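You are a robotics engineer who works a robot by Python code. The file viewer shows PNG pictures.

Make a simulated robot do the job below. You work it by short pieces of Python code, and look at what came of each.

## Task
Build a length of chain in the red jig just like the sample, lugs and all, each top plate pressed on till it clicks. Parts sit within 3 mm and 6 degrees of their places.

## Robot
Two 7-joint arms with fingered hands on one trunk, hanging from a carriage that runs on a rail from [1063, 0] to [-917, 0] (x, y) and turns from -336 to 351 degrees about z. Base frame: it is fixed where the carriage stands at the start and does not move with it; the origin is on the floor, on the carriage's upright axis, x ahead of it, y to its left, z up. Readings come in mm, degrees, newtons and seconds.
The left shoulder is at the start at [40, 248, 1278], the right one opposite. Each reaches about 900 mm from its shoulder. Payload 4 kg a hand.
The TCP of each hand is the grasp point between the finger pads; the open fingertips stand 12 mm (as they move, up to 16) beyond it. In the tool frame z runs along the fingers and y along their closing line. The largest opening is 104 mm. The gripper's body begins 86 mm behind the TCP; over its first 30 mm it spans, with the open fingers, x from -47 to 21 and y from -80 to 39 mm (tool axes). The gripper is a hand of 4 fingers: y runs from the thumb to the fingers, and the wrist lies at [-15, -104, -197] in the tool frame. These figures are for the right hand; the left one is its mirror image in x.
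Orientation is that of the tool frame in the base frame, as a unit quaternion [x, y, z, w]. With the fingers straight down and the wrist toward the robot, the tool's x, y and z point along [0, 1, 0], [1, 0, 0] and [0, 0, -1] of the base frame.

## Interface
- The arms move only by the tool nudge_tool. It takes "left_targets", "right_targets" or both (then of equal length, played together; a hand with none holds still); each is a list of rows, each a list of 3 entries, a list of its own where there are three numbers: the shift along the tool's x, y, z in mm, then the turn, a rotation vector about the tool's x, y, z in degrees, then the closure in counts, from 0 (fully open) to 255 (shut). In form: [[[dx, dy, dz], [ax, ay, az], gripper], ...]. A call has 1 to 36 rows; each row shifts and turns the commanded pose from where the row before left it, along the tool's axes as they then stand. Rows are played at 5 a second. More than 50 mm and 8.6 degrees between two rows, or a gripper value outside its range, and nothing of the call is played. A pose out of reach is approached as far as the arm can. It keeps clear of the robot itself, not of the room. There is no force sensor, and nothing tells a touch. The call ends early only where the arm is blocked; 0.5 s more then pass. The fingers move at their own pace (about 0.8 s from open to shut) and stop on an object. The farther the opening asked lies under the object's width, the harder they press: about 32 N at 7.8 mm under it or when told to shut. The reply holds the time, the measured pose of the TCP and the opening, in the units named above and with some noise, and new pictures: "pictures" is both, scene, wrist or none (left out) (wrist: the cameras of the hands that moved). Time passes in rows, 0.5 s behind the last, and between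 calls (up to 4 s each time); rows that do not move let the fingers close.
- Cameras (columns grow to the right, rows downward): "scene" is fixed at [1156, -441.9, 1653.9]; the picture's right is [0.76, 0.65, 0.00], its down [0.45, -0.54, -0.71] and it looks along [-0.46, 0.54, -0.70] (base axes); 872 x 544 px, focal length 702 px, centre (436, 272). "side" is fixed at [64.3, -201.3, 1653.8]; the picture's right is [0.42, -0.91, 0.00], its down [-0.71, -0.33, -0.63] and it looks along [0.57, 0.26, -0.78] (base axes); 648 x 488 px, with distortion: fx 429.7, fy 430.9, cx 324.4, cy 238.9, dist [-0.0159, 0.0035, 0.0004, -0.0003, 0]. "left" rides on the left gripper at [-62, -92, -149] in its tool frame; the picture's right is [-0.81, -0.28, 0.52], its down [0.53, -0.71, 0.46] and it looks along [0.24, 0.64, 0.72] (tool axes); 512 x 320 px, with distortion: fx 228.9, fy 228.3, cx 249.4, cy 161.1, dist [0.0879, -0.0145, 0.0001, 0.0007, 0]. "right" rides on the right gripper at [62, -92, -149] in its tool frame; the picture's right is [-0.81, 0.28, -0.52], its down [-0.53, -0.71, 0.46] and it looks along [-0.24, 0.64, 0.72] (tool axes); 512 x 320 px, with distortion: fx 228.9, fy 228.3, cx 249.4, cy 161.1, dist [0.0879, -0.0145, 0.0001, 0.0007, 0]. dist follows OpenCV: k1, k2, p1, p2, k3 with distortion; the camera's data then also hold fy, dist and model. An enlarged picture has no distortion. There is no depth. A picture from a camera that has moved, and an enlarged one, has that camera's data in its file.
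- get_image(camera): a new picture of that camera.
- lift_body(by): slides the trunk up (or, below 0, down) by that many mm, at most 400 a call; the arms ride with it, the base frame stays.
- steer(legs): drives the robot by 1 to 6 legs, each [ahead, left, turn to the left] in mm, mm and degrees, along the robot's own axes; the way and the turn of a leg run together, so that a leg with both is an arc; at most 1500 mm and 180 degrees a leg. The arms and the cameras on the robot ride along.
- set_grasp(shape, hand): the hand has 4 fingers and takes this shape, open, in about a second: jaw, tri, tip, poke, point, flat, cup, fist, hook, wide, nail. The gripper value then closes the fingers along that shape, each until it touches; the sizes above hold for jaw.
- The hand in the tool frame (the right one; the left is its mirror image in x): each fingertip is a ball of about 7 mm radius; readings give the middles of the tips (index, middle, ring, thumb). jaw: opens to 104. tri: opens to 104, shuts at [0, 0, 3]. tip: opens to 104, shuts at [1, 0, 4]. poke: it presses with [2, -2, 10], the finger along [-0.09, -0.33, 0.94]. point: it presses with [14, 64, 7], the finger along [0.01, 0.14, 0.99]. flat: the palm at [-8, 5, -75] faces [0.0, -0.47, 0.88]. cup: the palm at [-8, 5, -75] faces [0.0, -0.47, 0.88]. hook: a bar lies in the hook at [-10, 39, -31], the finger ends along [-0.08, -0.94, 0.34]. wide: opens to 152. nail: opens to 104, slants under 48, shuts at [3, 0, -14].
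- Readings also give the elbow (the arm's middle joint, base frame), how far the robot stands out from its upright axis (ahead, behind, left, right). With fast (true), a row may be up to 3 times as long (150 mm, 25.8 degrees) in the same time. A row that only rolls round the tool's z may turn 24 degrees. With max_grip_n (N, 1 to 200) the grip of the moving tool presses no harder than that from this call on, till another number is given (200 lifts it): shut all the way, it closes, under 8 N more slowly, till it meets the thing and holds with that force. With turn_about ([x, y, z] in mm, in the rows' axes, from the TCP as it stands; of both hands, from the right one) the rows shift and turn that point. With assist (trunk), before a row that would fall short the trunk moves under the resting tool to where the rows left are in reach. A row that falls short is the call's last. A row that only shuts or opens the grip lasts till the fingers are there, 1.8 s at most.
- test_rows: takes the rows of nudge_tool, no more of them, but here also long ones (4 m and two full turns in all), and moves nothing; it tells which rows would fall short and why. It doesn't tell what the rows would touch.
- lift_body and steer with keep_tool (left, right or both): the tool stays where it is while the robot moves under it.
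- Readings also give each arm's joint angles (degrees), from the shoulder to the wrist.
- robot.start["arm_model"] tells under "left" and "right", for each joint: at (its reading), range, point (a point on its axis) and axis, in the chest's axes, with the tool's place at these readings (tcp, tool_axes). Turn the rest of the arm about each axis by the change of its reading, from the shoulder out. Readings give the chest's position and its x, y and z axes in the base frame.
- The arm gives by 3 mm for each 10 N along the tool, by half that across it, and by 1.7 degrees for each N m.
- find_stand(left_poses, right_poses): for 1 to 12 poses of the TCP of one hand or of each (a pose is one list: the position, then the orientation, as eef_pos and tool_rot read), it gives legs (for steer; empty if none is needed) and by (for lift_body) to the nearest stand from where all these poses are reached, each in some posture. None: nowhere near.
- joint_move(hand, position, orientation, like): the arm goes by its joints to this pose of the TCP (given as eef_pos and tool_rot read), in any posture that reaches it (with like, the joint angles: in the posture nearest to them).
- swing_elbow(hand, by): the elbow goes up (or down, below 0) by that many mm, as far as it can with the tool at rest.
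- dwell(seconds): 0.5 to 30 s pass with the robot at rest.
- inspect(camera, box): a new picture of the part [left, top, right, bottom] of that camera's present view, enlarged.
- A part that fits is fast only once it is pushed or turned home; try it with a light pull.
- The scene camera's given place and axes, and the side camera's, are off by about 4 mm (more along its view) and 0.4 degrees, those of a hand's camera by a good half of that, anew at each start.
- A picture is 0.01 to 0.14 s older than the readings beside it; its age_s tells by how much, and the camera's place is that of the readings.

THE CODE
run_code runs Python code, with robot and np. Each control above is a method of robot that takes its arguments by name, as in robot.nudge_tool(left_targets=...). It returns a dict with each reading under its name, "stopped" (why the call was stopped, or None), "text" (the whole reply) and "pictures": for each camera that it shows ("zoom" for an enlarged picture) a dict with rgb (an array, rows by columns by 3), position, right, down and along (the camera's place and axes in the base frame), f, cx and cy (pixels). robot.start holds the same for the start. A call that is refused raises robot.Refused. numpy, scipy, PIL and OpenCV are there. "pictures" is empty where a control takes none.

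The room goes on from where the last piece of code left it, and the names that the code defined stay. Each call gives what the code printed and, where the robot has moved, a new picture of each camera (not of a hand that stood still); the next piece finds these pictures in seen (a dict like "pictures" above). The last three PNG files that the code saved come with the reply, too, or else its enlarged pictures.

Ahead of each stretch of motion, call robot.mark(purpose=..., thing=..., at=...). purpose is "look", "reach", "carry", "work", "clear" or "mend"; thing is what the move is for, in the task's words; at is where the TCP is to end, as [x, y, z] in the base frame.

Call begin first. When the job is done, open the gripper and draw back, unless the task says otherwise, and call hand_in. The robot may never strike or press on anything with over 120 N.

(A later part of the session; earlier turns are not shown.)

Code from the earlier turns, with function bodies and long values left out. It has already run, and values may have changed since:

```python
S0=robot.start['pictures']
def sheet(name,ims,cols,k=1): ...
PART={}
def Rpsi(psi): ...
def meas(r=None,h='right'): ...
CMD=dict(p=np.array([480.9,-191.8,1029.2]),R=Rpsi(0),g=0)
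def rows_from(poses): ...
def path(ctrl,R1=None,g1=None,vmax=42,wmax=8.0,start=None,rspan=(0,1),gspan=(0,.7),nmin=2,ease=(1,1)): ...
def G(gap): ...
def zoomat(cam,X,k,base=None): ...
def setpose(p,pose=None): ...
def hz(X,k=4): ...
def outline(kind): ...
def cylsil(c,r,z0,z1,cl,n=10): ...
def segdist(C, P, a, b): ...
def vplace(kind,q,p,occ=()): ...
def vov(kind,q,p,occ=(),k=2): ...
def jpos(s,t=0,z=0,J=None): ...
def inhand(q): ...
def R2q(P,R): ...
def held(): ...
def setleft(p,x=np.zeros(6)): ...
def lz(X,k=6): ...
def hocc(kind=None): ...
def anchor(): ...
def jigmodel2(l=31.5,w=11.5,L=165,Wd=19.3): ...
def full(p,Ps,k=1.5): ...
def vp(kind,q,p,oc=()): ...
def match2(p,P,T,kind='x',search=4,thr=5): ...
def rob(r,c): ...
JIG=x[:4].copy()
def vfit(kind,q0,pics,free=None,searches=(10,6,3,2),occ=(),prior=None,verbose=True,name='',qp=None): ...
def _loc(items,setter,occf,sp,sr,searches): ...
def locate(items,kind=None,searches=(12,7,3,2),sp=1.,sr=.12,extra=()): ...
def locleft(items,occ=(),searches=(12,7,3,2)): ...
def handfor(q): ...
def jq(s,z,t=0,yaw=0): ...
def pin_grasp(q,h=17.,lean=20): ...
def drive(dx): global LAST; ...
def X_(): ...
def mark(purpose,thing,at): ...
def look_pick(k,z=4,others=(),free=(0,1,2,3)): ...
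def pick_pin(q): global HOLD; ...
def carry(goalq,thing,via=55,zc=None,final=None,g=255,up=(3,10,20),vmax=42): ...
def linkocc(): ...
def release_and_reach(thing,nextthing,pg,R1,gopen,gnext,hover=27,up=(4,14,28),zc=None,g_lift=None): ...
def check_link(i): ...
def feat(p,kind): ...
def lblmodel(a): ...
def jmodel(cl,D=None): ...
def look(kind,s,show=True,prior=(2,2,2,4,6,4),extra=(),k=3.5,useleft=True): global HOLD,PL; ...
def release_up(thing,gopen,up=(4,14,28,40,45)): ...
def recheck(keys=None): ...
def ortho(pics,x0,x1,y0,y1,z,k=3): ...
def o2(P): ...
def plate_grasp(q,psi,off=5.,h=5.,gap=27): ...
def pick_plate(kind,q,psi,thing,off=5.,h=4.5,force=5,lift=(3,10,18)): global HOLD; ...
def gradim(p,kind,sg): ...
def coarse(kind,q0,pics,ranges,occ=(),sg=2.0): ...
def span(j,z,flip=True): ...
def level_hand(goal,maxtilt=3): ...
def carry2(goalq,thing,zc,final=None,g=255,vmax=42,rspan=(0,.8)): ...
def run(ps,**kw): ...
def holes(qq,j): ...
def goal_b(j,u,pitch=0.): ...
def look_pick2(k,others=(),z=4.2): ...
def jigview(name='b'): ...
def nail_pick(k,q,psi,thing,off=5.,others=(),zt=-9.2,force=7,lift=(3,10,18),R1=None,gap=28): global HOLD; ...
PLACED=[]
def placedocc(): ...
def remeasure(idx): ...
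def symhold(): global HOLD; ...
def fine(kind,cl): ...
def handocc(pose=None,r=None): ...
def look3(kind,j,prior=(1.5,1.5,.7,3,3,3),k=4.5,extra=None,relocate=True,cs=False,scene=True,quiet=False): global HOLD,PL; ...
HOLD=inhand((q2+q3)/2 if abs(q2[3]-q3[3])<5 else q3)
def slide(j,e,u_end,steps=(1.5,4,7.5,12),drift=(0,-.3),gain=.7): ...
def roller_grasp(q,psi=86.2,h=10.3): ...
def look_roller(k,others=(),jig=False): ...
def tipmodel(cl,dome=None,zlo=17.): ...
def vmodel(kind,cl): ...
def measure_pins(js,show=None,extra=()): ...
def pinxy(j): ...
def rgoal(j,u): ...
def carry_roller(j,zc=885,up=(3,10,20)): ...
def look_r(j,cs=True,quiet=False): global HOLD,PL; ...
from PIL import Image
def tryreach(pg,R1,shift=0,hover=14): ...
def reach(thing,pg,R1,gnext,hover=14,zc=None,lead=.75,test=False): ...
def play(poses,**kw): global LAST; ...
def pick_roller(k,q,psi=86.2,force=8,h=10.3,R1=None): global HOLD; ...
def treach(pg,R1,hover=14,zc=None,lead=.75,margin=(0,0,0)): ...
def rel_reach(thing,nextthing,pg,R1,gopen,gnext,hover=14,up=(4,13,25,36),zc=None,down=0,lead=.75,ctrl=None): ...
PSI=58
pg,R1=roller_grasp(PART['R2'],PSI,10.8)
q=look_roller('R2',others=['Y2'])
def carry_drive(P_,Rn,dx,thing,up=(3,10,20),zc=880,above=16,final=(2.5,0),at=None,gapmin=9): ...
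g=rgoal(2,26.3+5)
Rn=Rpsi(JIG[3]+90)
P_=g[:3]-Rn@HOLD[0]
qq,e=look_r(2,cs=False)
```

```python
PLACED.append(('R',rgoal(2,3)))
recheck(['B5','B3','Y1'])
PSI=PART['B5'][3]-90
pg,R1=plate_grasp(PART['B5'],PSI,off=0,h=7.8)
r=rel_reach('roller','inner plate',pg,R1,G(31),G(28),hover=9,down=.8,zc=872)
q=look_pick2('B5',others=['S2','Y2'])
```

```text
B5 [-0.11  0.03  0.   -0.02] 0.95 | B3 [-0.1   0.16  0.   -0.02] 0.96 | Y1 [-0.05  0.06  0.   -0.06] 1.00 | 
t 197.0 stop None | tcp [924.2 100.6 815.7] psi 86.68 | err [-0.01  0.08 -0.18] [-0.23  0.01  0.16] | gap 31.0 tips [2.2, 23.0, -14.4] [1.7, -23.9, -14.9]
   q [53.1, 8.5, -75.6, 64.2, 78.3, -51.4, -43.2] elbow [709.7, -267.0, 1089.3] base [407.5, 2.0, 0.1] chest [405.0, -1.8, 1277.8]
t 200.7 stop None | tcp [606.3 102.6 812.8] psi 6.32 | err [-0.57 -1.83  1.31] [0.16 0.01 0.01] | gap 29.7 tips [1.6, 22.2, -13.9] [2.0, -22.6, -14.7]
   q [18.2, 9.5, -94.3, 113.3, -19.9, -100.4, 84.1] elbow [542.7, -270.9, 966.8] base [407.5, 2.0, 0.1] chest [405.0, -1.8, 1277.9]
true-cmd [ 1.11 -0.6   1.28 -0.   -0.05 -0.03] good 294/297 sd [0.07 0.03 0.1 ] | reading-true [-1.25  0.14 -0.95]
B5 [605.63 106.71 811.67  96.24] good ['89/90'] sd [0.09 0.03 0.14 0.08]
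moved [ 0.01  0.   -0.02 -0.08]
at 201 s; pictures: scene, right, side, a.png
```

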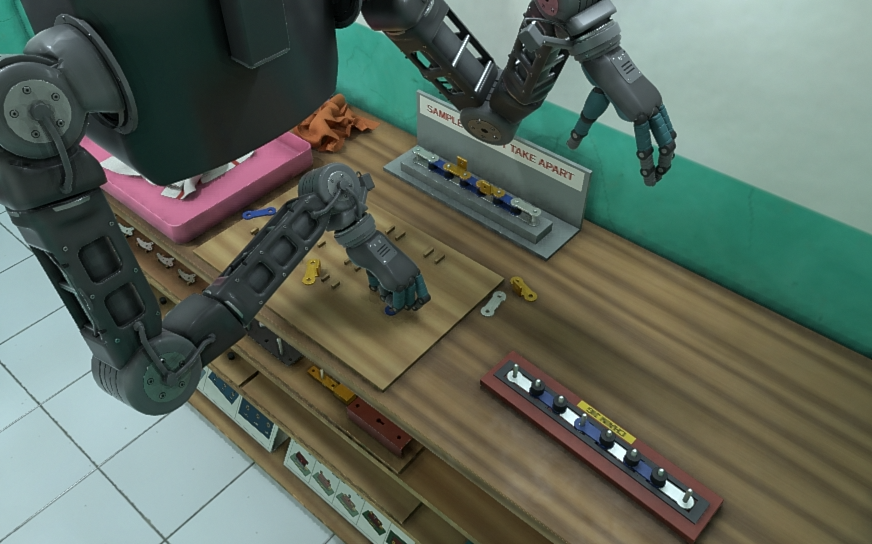

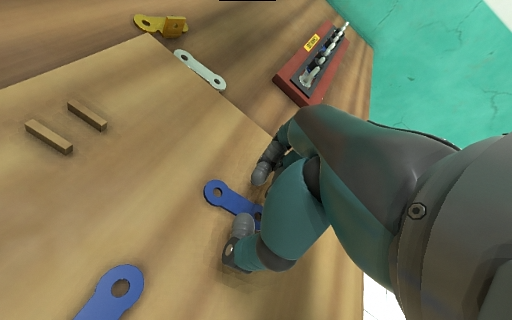

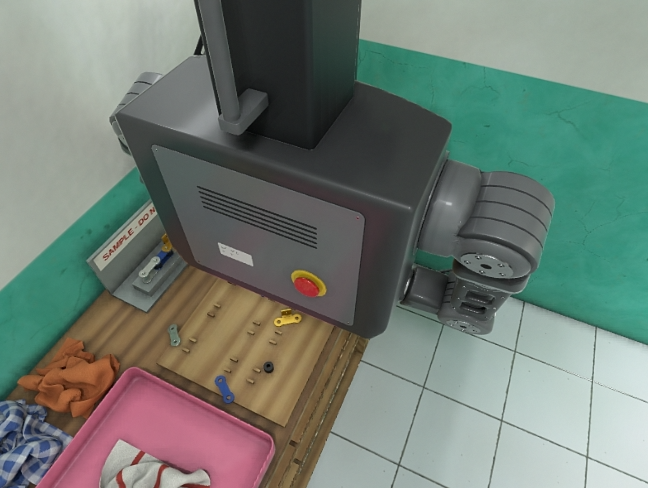

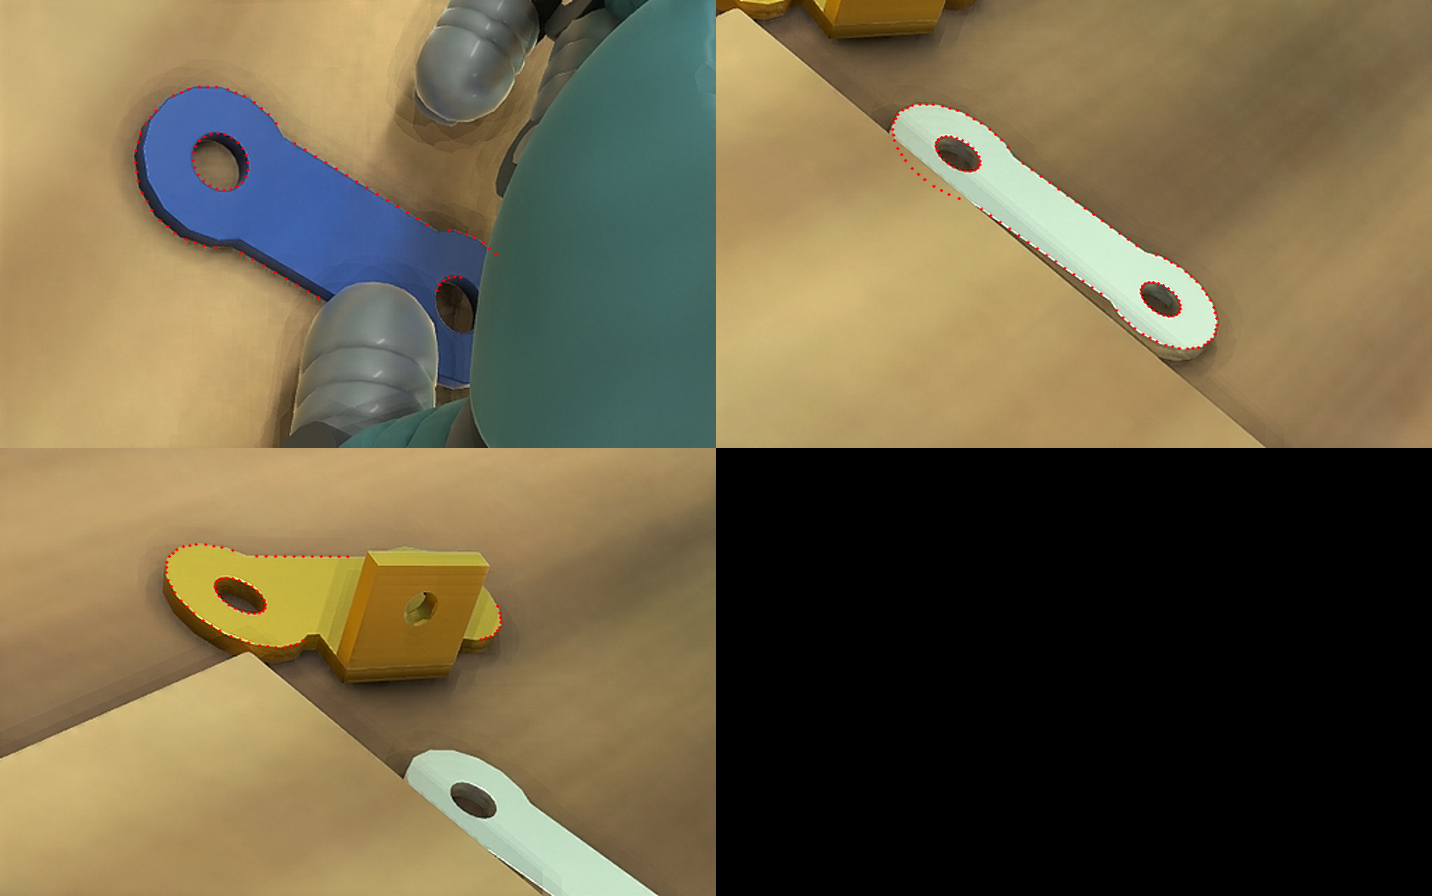

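```python
measure_pins([0,1,2,3,4,5,6,7],show='b') if False else None
ok=nail_pick('B5',q,q[3]-90,'inner plate',off=0,others=['S2','Y2'])
print(ok,HOLD)
```

```text
t 201.9 stop None | tcp [604.7 103.9 801.6] psi 6.49 | err [-2.18 -0.53 -1.87] [0.08 0.09 0.25] | gap 29.7 tips [1.6, 22.2, -13.9] [2.0, -22.6, -14.7]
   q [17.7, 9.3, -94.5, 111.5, -20.3, -98.9, 84.8] elbow [544.2, -271.1, 966.0] base [407.5, 2.0, 0.1] chest [405.1, -1.8, 1277.9]
true-cmd [-1.08  0.49 -0.33 -0.04  0.03  0.07] good 281/282 sd [0.08 0.03 0.11] | reading-true [-1.1  -1.03 -1.54]
tcp - wanted [-1.08  0.49  0.67]
t 203.4 stop None | tcp [605.  104.1 801.4] psi 6.49 | err [-0.8  -0.83 -1.07] [0.24 0.09 0.25] | gap 12.4 tips [3.1, 12.4, -13.9] [3.3, -14.9, -14.7]
   q [17.7, 9.3, -94.5, 111.4, -20.3, -98.8, 84.8] elbow [544.2, -271.1, 966.0] base [407.5, 2.0, 0.1] chest [405.0, -1.9, 1277.8]
B [604.1  106.65 811.45  95.05   0.45   0.15] good ['68/68'] sd [0.15 0.05 0.21 0.32 0.31 0.42]
hold [ 1.9  -1.5  -8.98]
t 204.4 stop None | tcp [606.2 104.6 819.7] psi 6.32 | err [ 0.4  -0.33 -0.77] [0.24 0.09 0.09] | gap 10.8 tips [4.1, 12.2, -12.2] [2.9, -15.3, -13.3]
   q [17.8, 9.0, -93.8, 113.9, -20.2, -101.3, 83.3] elbow [541.3, -268.7, 965.6] base [407.5, 2.0, 0.1] chest [405.0, -1.8, 1277.8]
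B [604.24 106.98 829.25  96.85   7.31   4.99] good ['33/50'] sd [0.15 0.06 0.23 0.52 0.38 0.76]
hold [ 2.21 -1.32 -8.79]
True (array([ 2.21, -1.32, -8.79]), array([[ 1.  ,  0.  ,  0.09],
       [-0.01, -0.99,  0.13],
       [ 0.09, -0.13, -0.99]]))
at 204 s; pictures: scene, right, side, a.png
```

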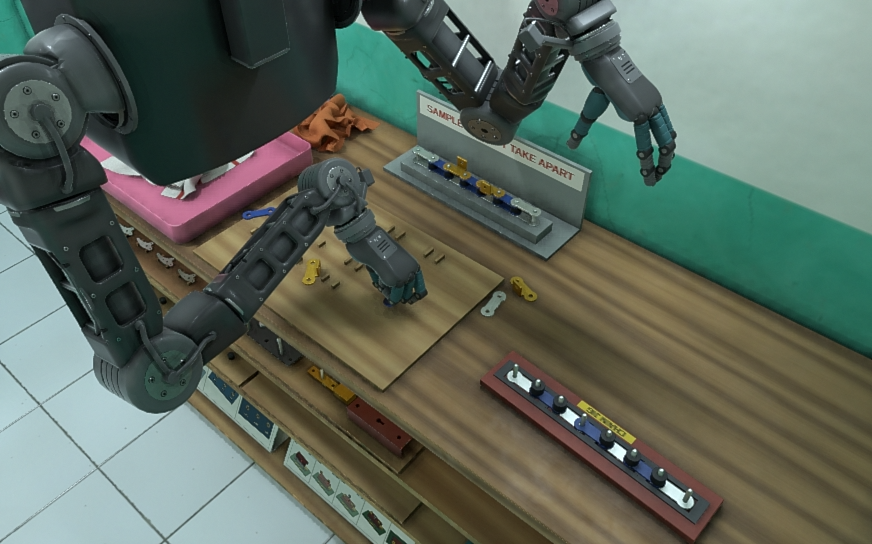

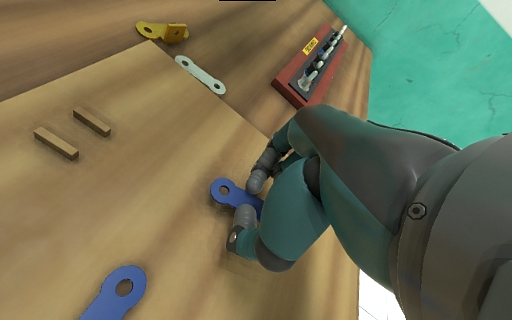

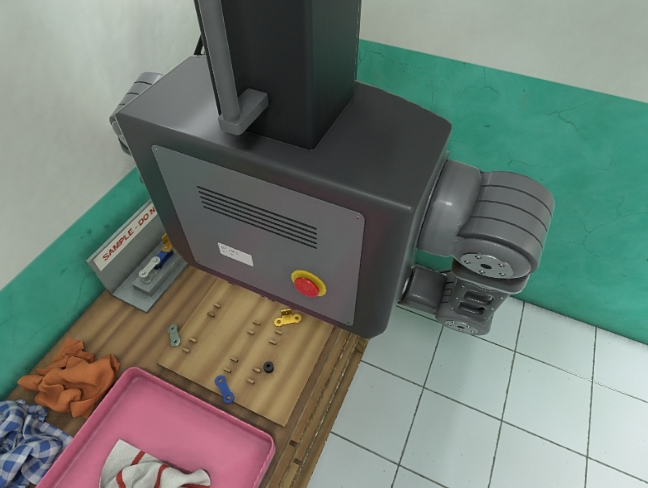

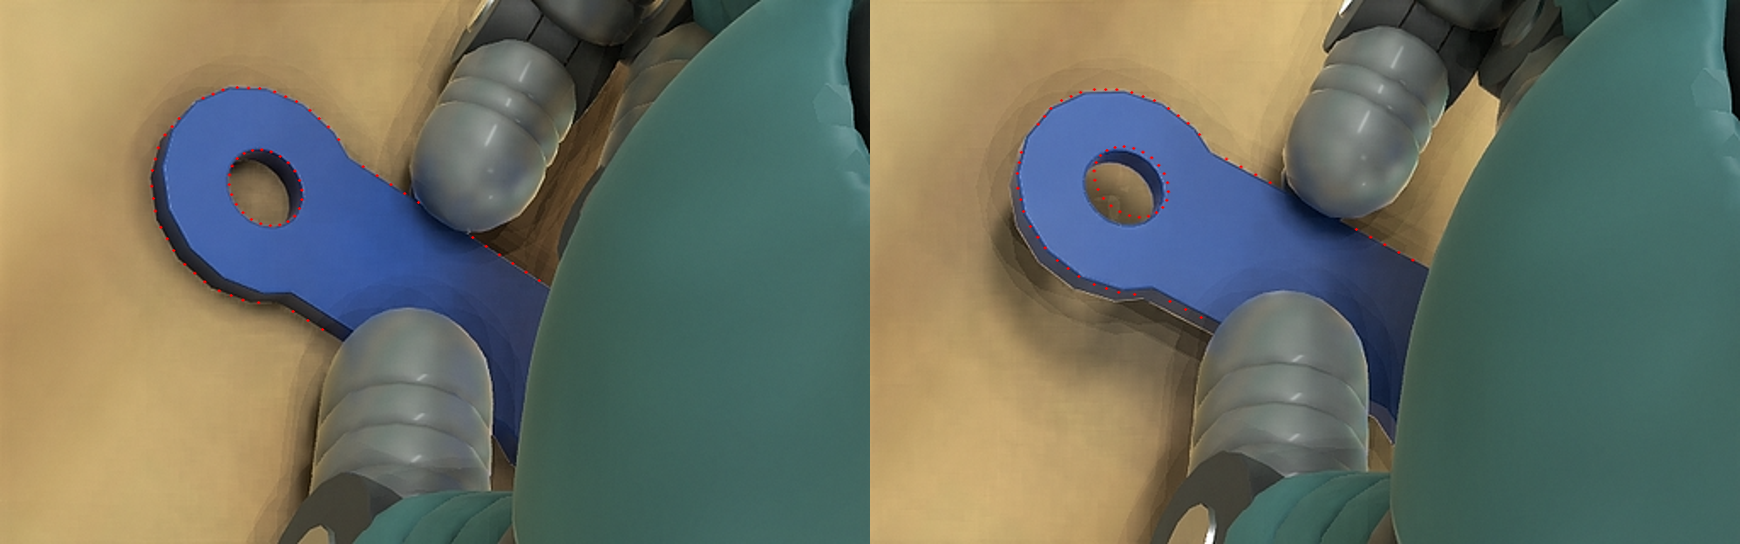

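```python
def refit(kind,q0=None,k=5,show='a',prior=(2,2,1,4,5,5)):
    global HOLD
    q0=held() if q0 is None else q0;p=hz(q0[:3]+CMD['R'][:,0]*6,k);oc=handocc();fk_=kind.lower()
    q1=coarse(fk_,q0,[p],{0:(2.4,.3),1:(2.4,.3),3:(6,2),5:(6,3)},oc,sg=1.5)
    qq=vfit(fk_,q1,[p],occ=oc,prior=prior,qp=q0,searches=(5,3,2));HOLD=inhand(qq);print('hold',HOLD[0])
    if show: sheet(show,[full(p,[vp(fk_,qq,p,oc)],2)],1)
    return qq
qq=refit('B',np.r_[held()[:4],0,0])
```

```text
b [603.49 107.08 829.07  95.12  -0.12   8.12] good ['114/125'] sd [0.26 0.07 0.4  0.32 0.32 0.46]
hold [ 2.39 -2.06 -8.6 ]
at 204 s; pictures: a.png
```

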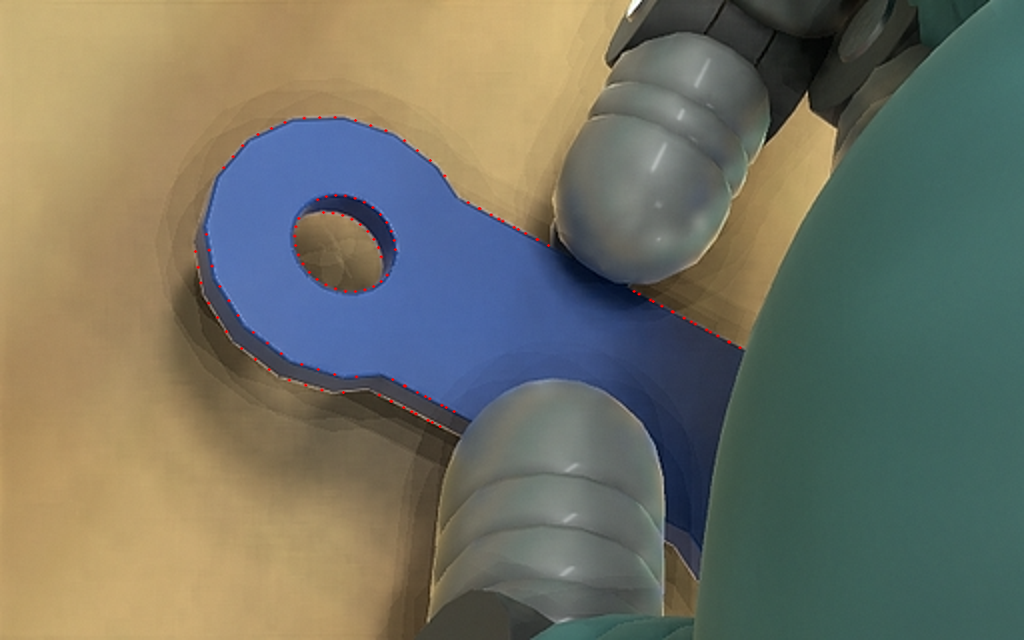

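```python
ZLO=18
measure_pins([1,2,4,5,6],show='b')
symhold()
g=goal_b(1,31)
ps=carry2(g,'inner plate',zc=880,final=handfor(goal_b(1,17))[0])
r=run(ps);assert r['right_finger_gap']>9
CMD['p']=(CMD['p']+meas()[0])/2
qq,e=look3('B',1,cs=True,scene=False)
```

```text
1 [-0.19  0.6 ] 2 [0.83 0.22] 4 [-0.76  0.24] 5 [-0.74 -0.17] 6 [-0.25  0.04] | in jig: [[0.04, 0.67], [0.48, 0.66], [-0.41, 0.64], [-0.41, -0.27], [-0.26, -0.6]]
t 207.7 stop None | tcp [900.8 102.8 839.7] psi 87.14 | err [ 0.6  -0.01 -2.24] [-0.24  0.03 -0.19] | gap 10.7 tips [4.1, 12.2, -12.2] [2.9, -15.3, -13.3]
   q [55.4, 8.9, -76.1, 65.3, 85.8, -57.2, -40.8] elbow [715.9, -268.3, 1096.6] base [407.5, 2.0, 0.1] chest [405.0, -1.7, 1277.8]
true-cmd [ 0.43 -0.04 -0.12  0.    0.07 -0.18] good 116/119 sd [0.05 0.09 0.19] | reading-true [-0.13  0.03 -1.01]
left off [ 0.11 -0.36  0.46 -0.04 -0.01  0.03] good 111/113 sd [0.29 0.22 0.33]
hand only [899.59 100.61 849.36 176.37   1.92   3.66] good ['102/128'] sd [0.06 0.21 0.35 0.34 0.3  0.49]
b [899.76 101.17 848.4  176.57   1.2    3.28] good ['96/127', '84/84'] sd [0.02 0.03 0.04 0.09 0.2  0.15]
slip [-0.22  0.41  1.14] hold [ 2.18 -1.65 -7.46]
hole underside - pin base (s,t,z): [ 1.21  0.24 27.47] [ 0.7   0.48 29.75]
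at 208 s; pictures: scene, right, side, a.png
```

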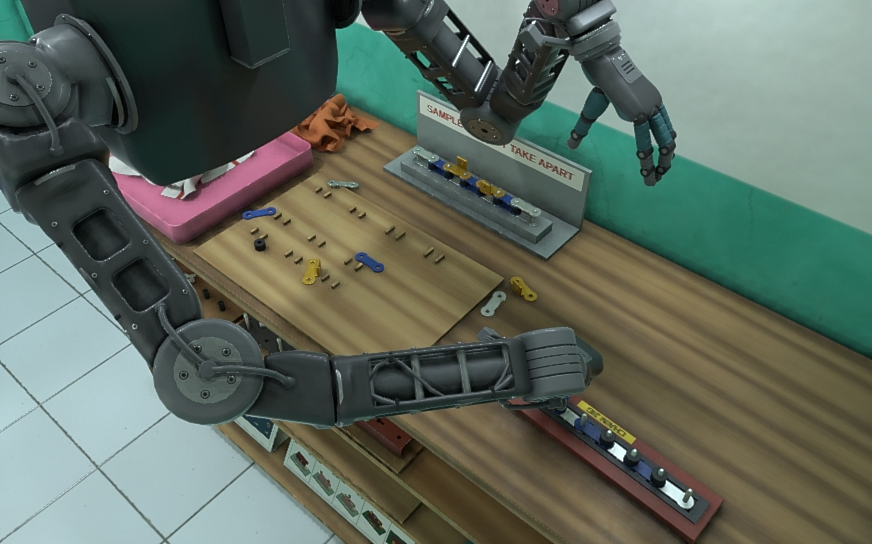

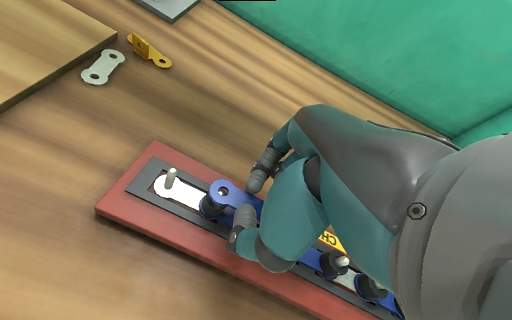

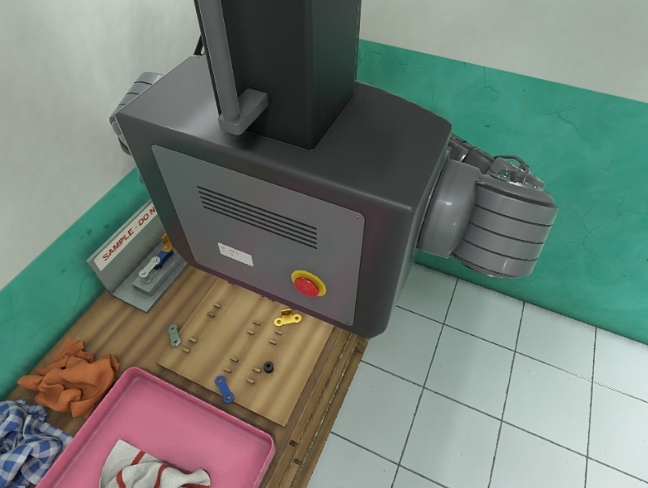

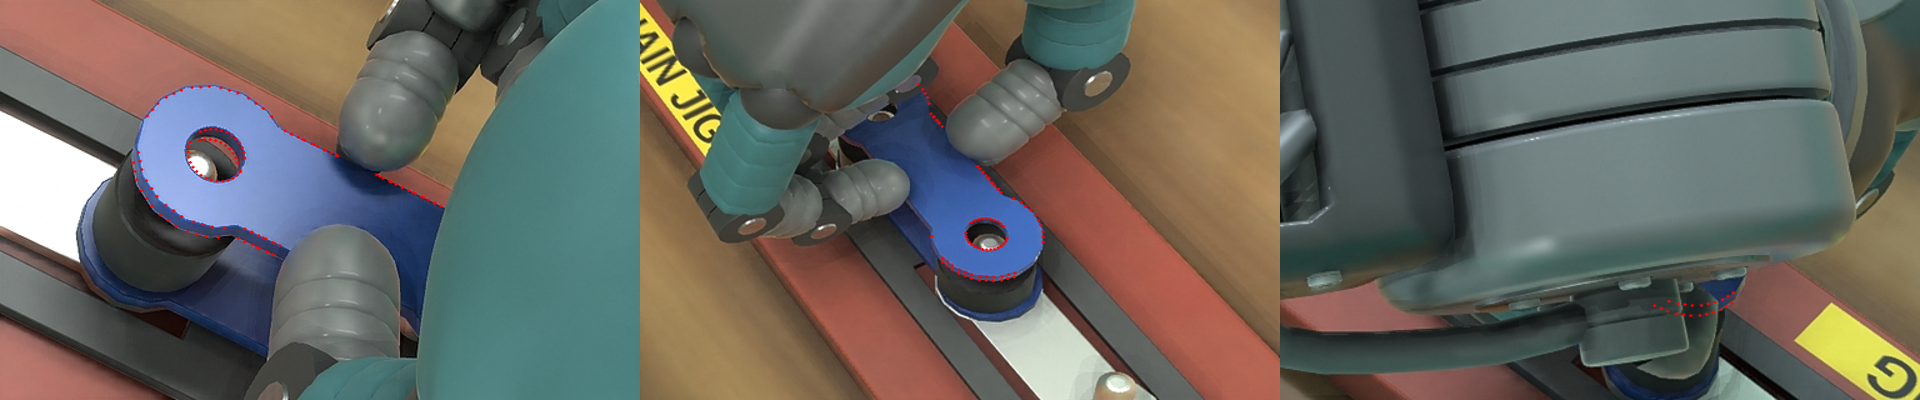

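```python
r=slide(1,e,17.8,steps=(.5,2.2,4.5,7.5),drift=(0,-.2),gain=.8)
qq,e=look3('B',1,cs=True,scene=False,prior=(1.5,1.5,1,3,3,6))
```

```text
t 209.1 stop None | tcp [900.  102.8 829.8] psi 87.14 | err [-0.14  0.45 -0.1 ] [-0.24 -0.04 -0.01] | gap 10.7 tips [4.1, 12.2, -12.2] [2.9, -15.3, -13.3]
   q [54.5, 8.3, -76.1, 64.0, 85.6, -56.5, -42.0] elbow [714.6, -266.0, 1093.4] base [407.5, 2.0, 0.1] chest [405.0, -1.8, 1277.8]
true-cmd [-0.4   0.53 -0.43 -0.01 -0.01  0.02] good 103/103 sd [0.05 0.09 0.18] | reading-true [ 0.26 -0.08  0.33]
left off [ 0.03 -0.36  0.58 -0.04 -0.    0.03] good 135/135 sd [0.29 0.22 0.32]
hand only [898.51 101.22 837.55 176.81   1.49   1.69] good ['87/92'] sd [0.06 0.28 0.47 0.42 0.35 0.6 ]
b [898.6  101.32 837.35 176.57   1.13   1.95] good ['86/90', '67/69'] sd [0.03 0.03 0.05 0.1  0.21 0.16]
slip [-0.    0.03 -0.2 ] hold [ 2.18 -1.62 -7.66]
hole underside - pin base (s,t,z): [-0.05  0.31 16.88] [-0.52  0.55 18.24]
at 209 s; pictures: scene, right, side, a.png
```

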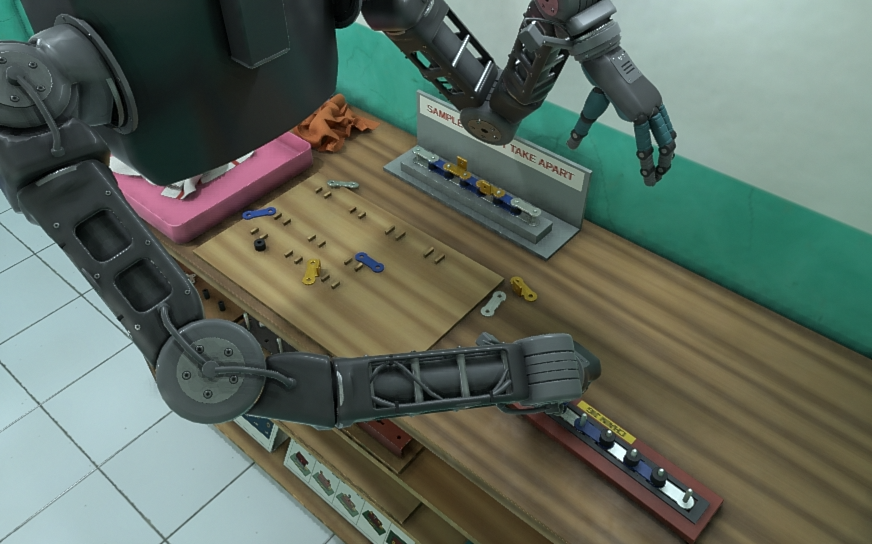

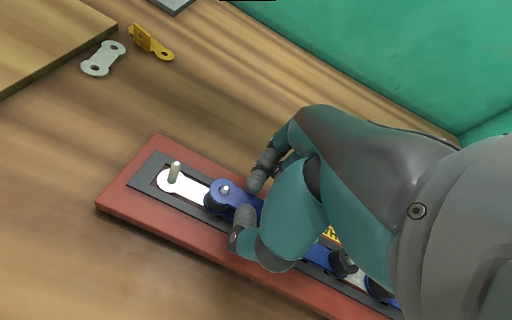

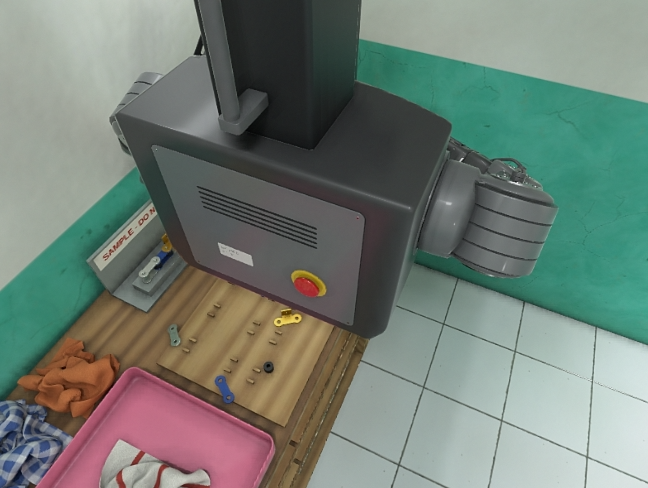

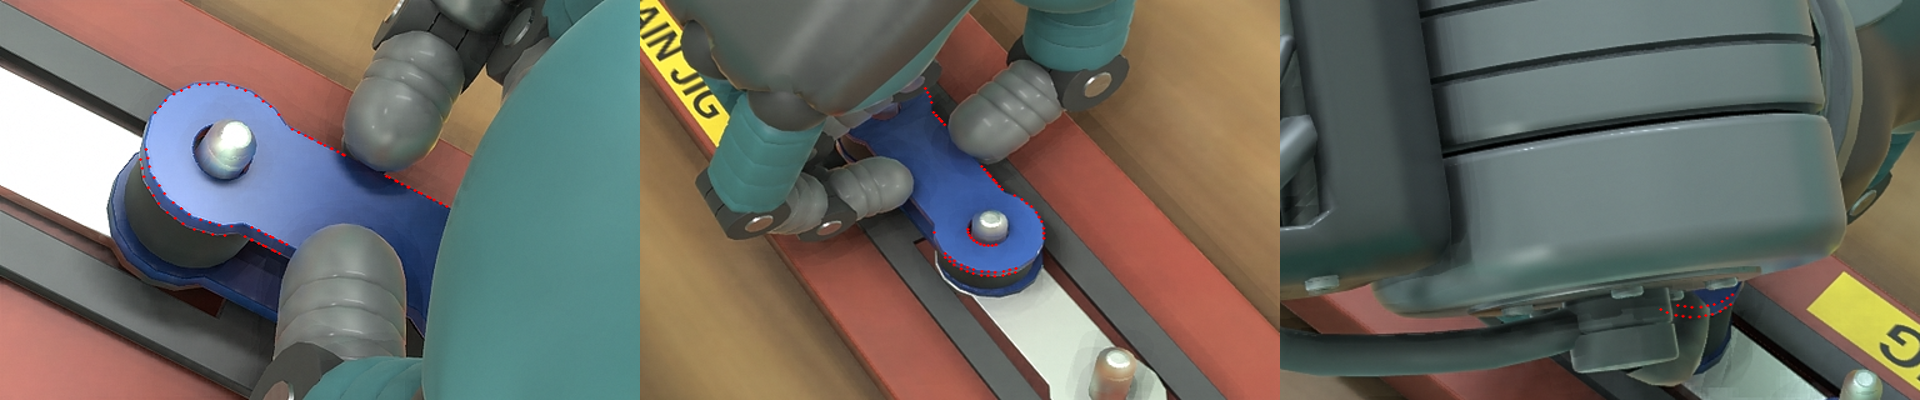

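```python
PLACED.append(('B',span(1,20)))
r=release_up('inner plate',G(28),up=(4,13,26,36,40))
PSI=84;pg,R1=roller_grasp(PART['R1'],PSI,10.5)
mark('reach','roller',pg)
r=drive(-150)
recheck(['R1','B1','B3','Y1'])
t=treach(pg,R1,margin=(-3,0,-5),zc=872);print(t)
assert 'every row' in t
r=reach('roller',pg,R1,G(31),zc=872)
q=look_roller('R1',others=['B1','S1'] if False else ['B1'])
```

```text
t 211.3 stop None | tcp [901.4 103.4 871.7] psi 87.15 | err [1.66 0.52 2.23] [-0.35 -0.14 -0.02] | gap 28.9 tips [2.8, 21.2, -13.9] [2.2, -21.9, -15.4]
   q [57.7, 10.6, -76.2, 69.8, 86.0, -58.6, -37.0] elbow [721.0, -277.8, 1110.7] base [407.5, 2.0, 0.1] chest [405.0, -1.8, 1278.2]
t 213.0 stop None | tcp [751.2 102.6 870.3] psi 87.26 | err [ 0.35 -0.14  0.42] [-0.22 -0.03  0.09] | gap 28.9 tips [2.8, 21.2, -13.9] [2.2, -21.9, -15.4]
   q [57.7, 10.5, -76.2, 69.7, 86.0, -58.7, -37.0] elbow [572.4, -279.9, 1111.1] base [257.4, -1.6, -0.2] chest [257.6, -0.7, 1275.6]
R1 [-0.28  0.25  0.    0.  ] 0.80 | B1 [-0.11  0.1   0.   -0.11] 0.97 | B3 [-0.04  0.11  0.   -0.04] 0.54 | Y1 [-0.2   0.02  0.   -0.26] 0.56 | 
every row is in reach right fingertips at the last pose, as now bent (base frame): [[332.0, 70.0, 815.0], [340.0, 43.0, 848.0], [356.0, 38.0, 857.0], [327.0, 26.0, 816.0]
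t 216.7 stop None | tcp [333.9  48.1 820. ] psi 84.04 | err [0.6  1.08 1.11] [-0.33  0.25  0.04] | gap 31.1 tips [1.8, 22.9, -14.2] [2.6, -22.8, -15.0]
   q [24.4, 33.4, -102.9, 133.5, 4.5, -61.1, 21.4] elbow [409.4, -403.5, 1013.2] base [256.9, -1.6, -0.2] chest [257.5, -0.7, 1275.4]
true-cmd [ 0.39 -0.34  1.46 -0.08  0.01  0.02] good 169/207 sd [0.03 0.06 0.07] | reading-true [-0.09  0.88 -0.91]
R1 [330.82  46.48 822.49  -0.  ] good ['43/69'] sd [0.07 0.1  0.16]
moved [-0.01  0.01 -0.1   0.  ]
at 217 s; pictures: scene, right, left, side, a.png
```

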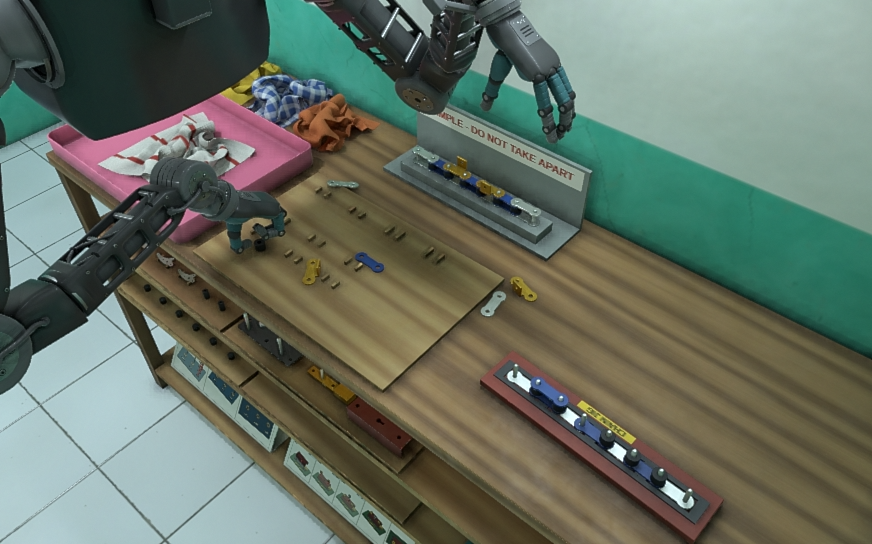

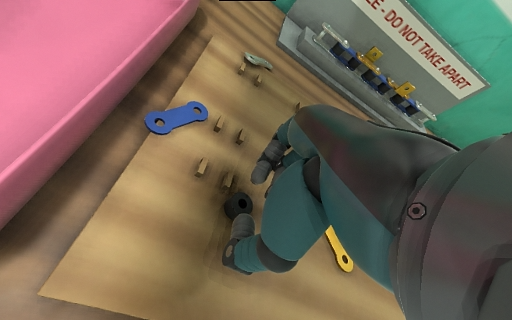

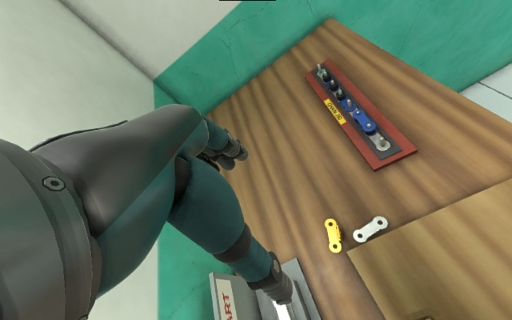

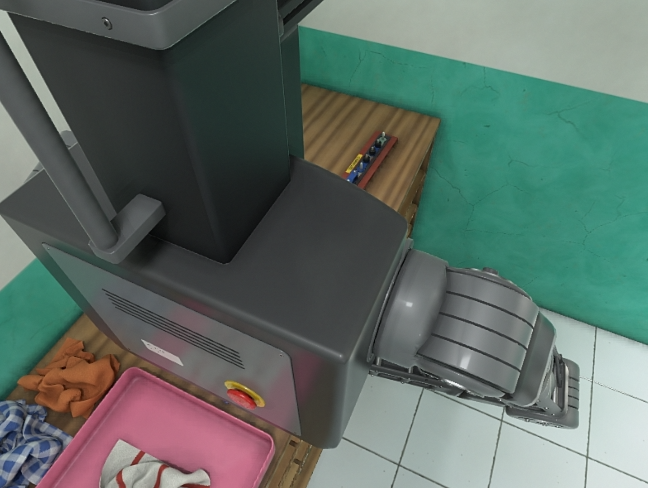

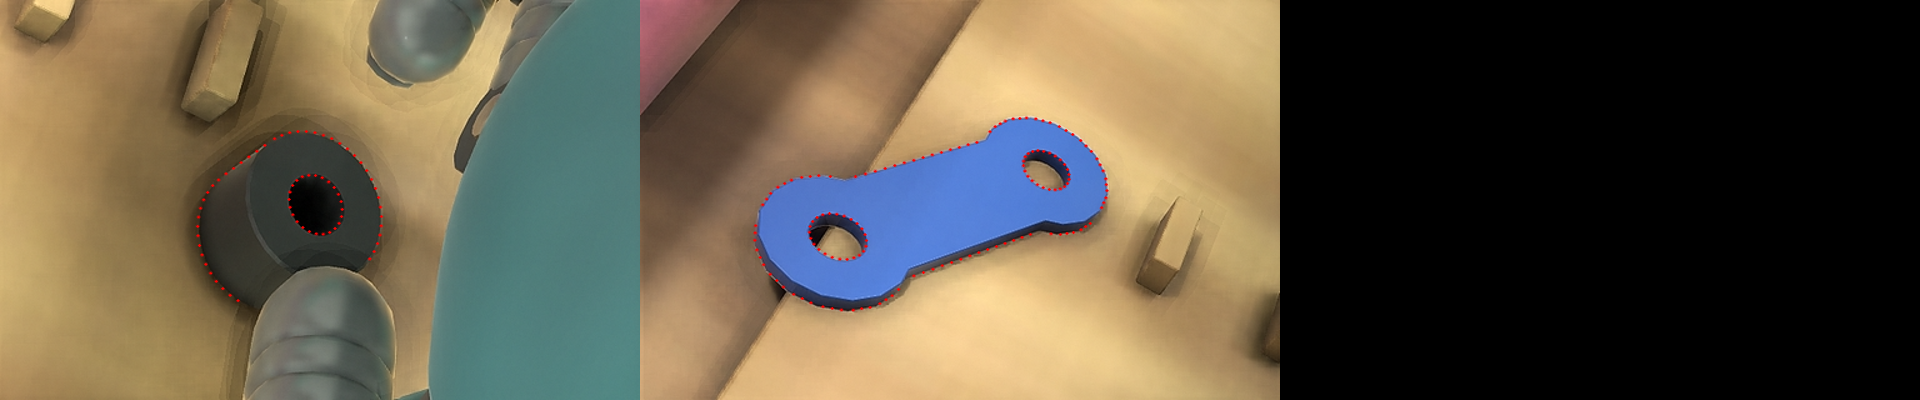

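```python
PB1=hz(np.array([240,110,815.]),2.5);PS1=hz(PART['S1'][:3],5);PB1s=zoomat('scene',np.array([245,110,815.]),6,S0['scene']);PS1s=zoomat('scene',PART['S1'][:3],6,S0['scene'])
zj=zoomat('scene',jpos(-70,0)+[0,0,12],6,S0['scene'])
ZLO=12;measure_pins([0,3,7]);ZLO=18;measure_pins([4,5,6])
sheet('a',[full(PB1,[vp('B',PART['B1'],PB1)],1.6),full(PS1,[vp('S',PART['S1'],PS1)],1.6)],2)
sheet('b',[full(PB1s,[vp('B',PART['B1'],PB1s)],1),full(PS1s,[vp('S',PART['S1'],PS1s)],1)],2)
Image.fromarray(zj['rgb']).save('c.png')
```

```text
0 [-0.01  0.  ] 3 [ 0.79 -0.07] 7 [ 0.   -0.05] | in jig: [[0.05, -0.19], [0.4, -0.58], [-0.26, -0.38]]
4 [ 0. -0.] 5 [-0.08 -0.05] 6 [0.02 0.01] | in jig: [[-0.41, 0.63], [-0.49, -0.32], [-0.24, -0.6]]
at 217 s; pictures: a.png, b.png, c.png
```

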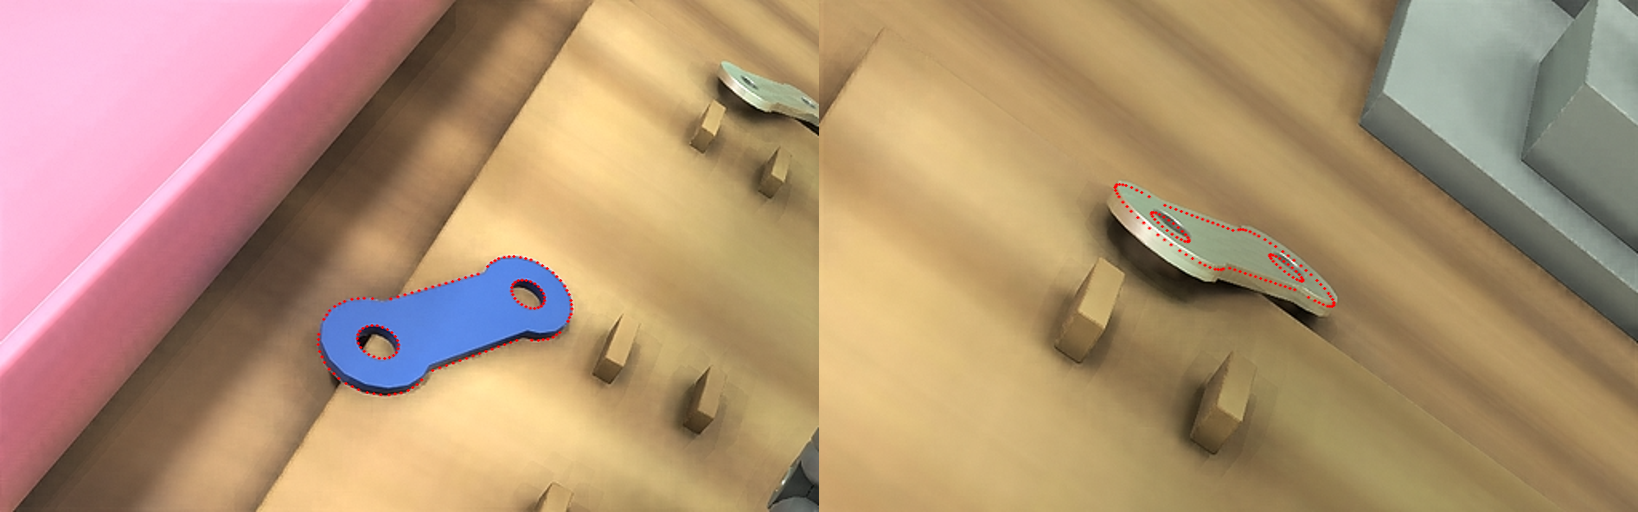

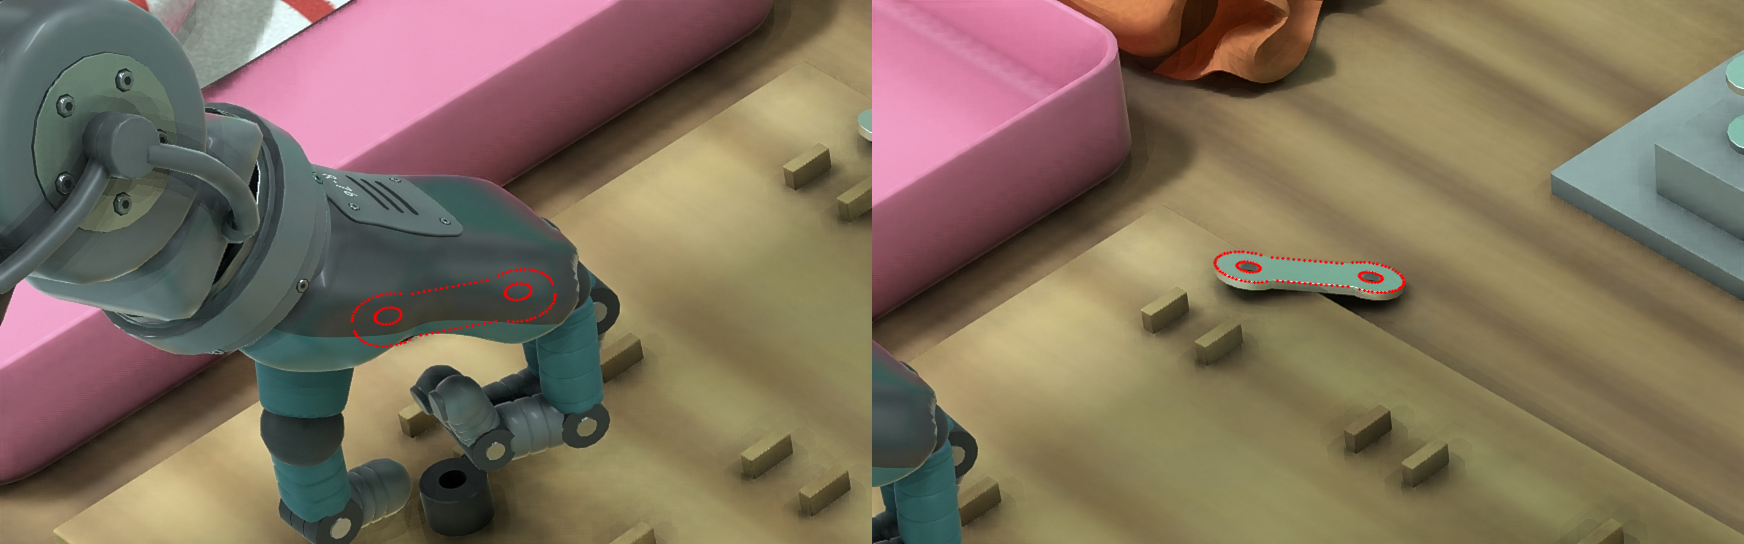

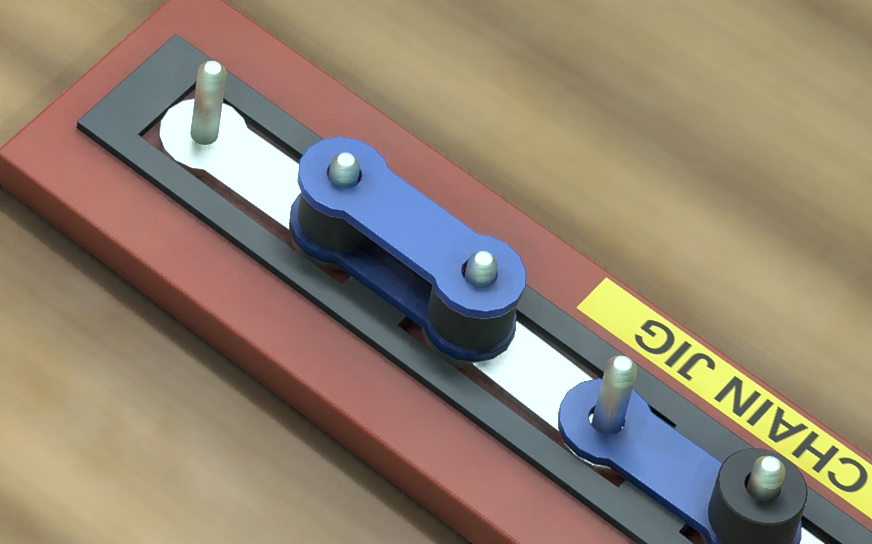

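```python
qq,p=pick_roller('R1',q,psi=PSI,h=10.5)
g=rgoal(3,26.3+5);Rn=Rpsi(JIG[3]+90);P_=g[:3]-Rn@HOLD[0]
r=carry_drive(P_,Rn,165,'roller',at=P_-[0,0,27],zc=880,above=20)
qq,e=look_r(3)
```

```text
t 219.2 stop None | tcp [334.1  47.6 804.8] psi 84.04 | err [0.81 0.57 0.01] [-0.33  0.25  0.04] | gap 14.1 tips [3.0, 14.1, -13.5] [3.2, -15.6, -15.0]
   q [23.8, 33.7, -103.1, 131.1, 3.8, -58.5, 21.2] elbow [406.1, -403.9, 1012.8] base [256.9, -1.6, -0.2] chest [257.5, -0.7, 1275.4]
R [327.79  47.21 822.65 174.    -0.15   0.95] good ['38/64'] sd [0.1  0.13 0.2  0.34 0.27]
hold [  5.49  -0.4  -17.86]
t 222.9 stop None | tcp [799.9  93.1 861.4] psi 86.10 | err [ 0.52 -2.55 -2.83] [ 0.01  0.23 -0.14] | gap 12.6 tips [3.1, 12.1, -13.2] [1.9, -16.3, -15.1]
   q [58.6, 9.3, -75.9, 64.5, 82.7, -54.3, -42.2] elbow [575.0, -272.4, 1112.1] base [256.9, -1.6, -0.2] chest [257.4, -0.7, 1275.7]
t 224.9 stop None | tcp [965.2  92.7 862.5] psi 85.99 | err [ 0.81 -1.48 -0.87] [-0.11  0.12 -0.25] | gap 12.6 tips [3.1, 12.1, -13.2] [1.9, -16.3, -15.1]
   q [58.6, 9.3, -76.0, 64.5, 82.6, -54.2, -42.1] elbow [740.7, -272.0, 1116.8] base [420.9, 1.7, 0.0] chest [420.7, -0.2, 1276.5]
t 226.7 stop None | tcp [963.8  94.3 842.4] psi 86.10 | err [-0.58 -1.35 -1.83] [-0.11  0.12 -0.14] | gap 12.6 tips [3.1, 12.1, -13.2] [1.9, -16.3, -15.1]
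   q [57.1, 8.1, -76.1, 61.9, 82.4, -52.9, -44.2] elbow [737.4, -265.1, 1103.9] base [421.1, 1.7, 0.0] chest [420.9, -0.3, 1276.5]
true-cmd [-0.64  0.26 -0.43  0.    0.08 -0.18] good 150/150 sd [0.05 0.06 0.14] | reading-true [ 0.35 -0.94 -0.48]
left off [-0.24 -1.03 -0.17 -0.04  0.05  0.06] good 153/156 sd [0.26 0.21 0.3 ]
hand only [957.67  94.69 860.59 176.05  -1.38   2.99] good ['45/61'] sd [0.1  0.14 0.21 0.32 0.25]
R [957.74  94.8  860.66 176.05   0.09   2.53] good ['39/61', '55/62'] sd [0.04 0.04 0.06 0.37 0.23]
slip [ 0.2  -0.44  0.09] | roller underside - pin base [-0.46 -0.92 29.88] tilt [0.09 2.53]
at 227 s; pictures: scene, right, left, side, a.png
```

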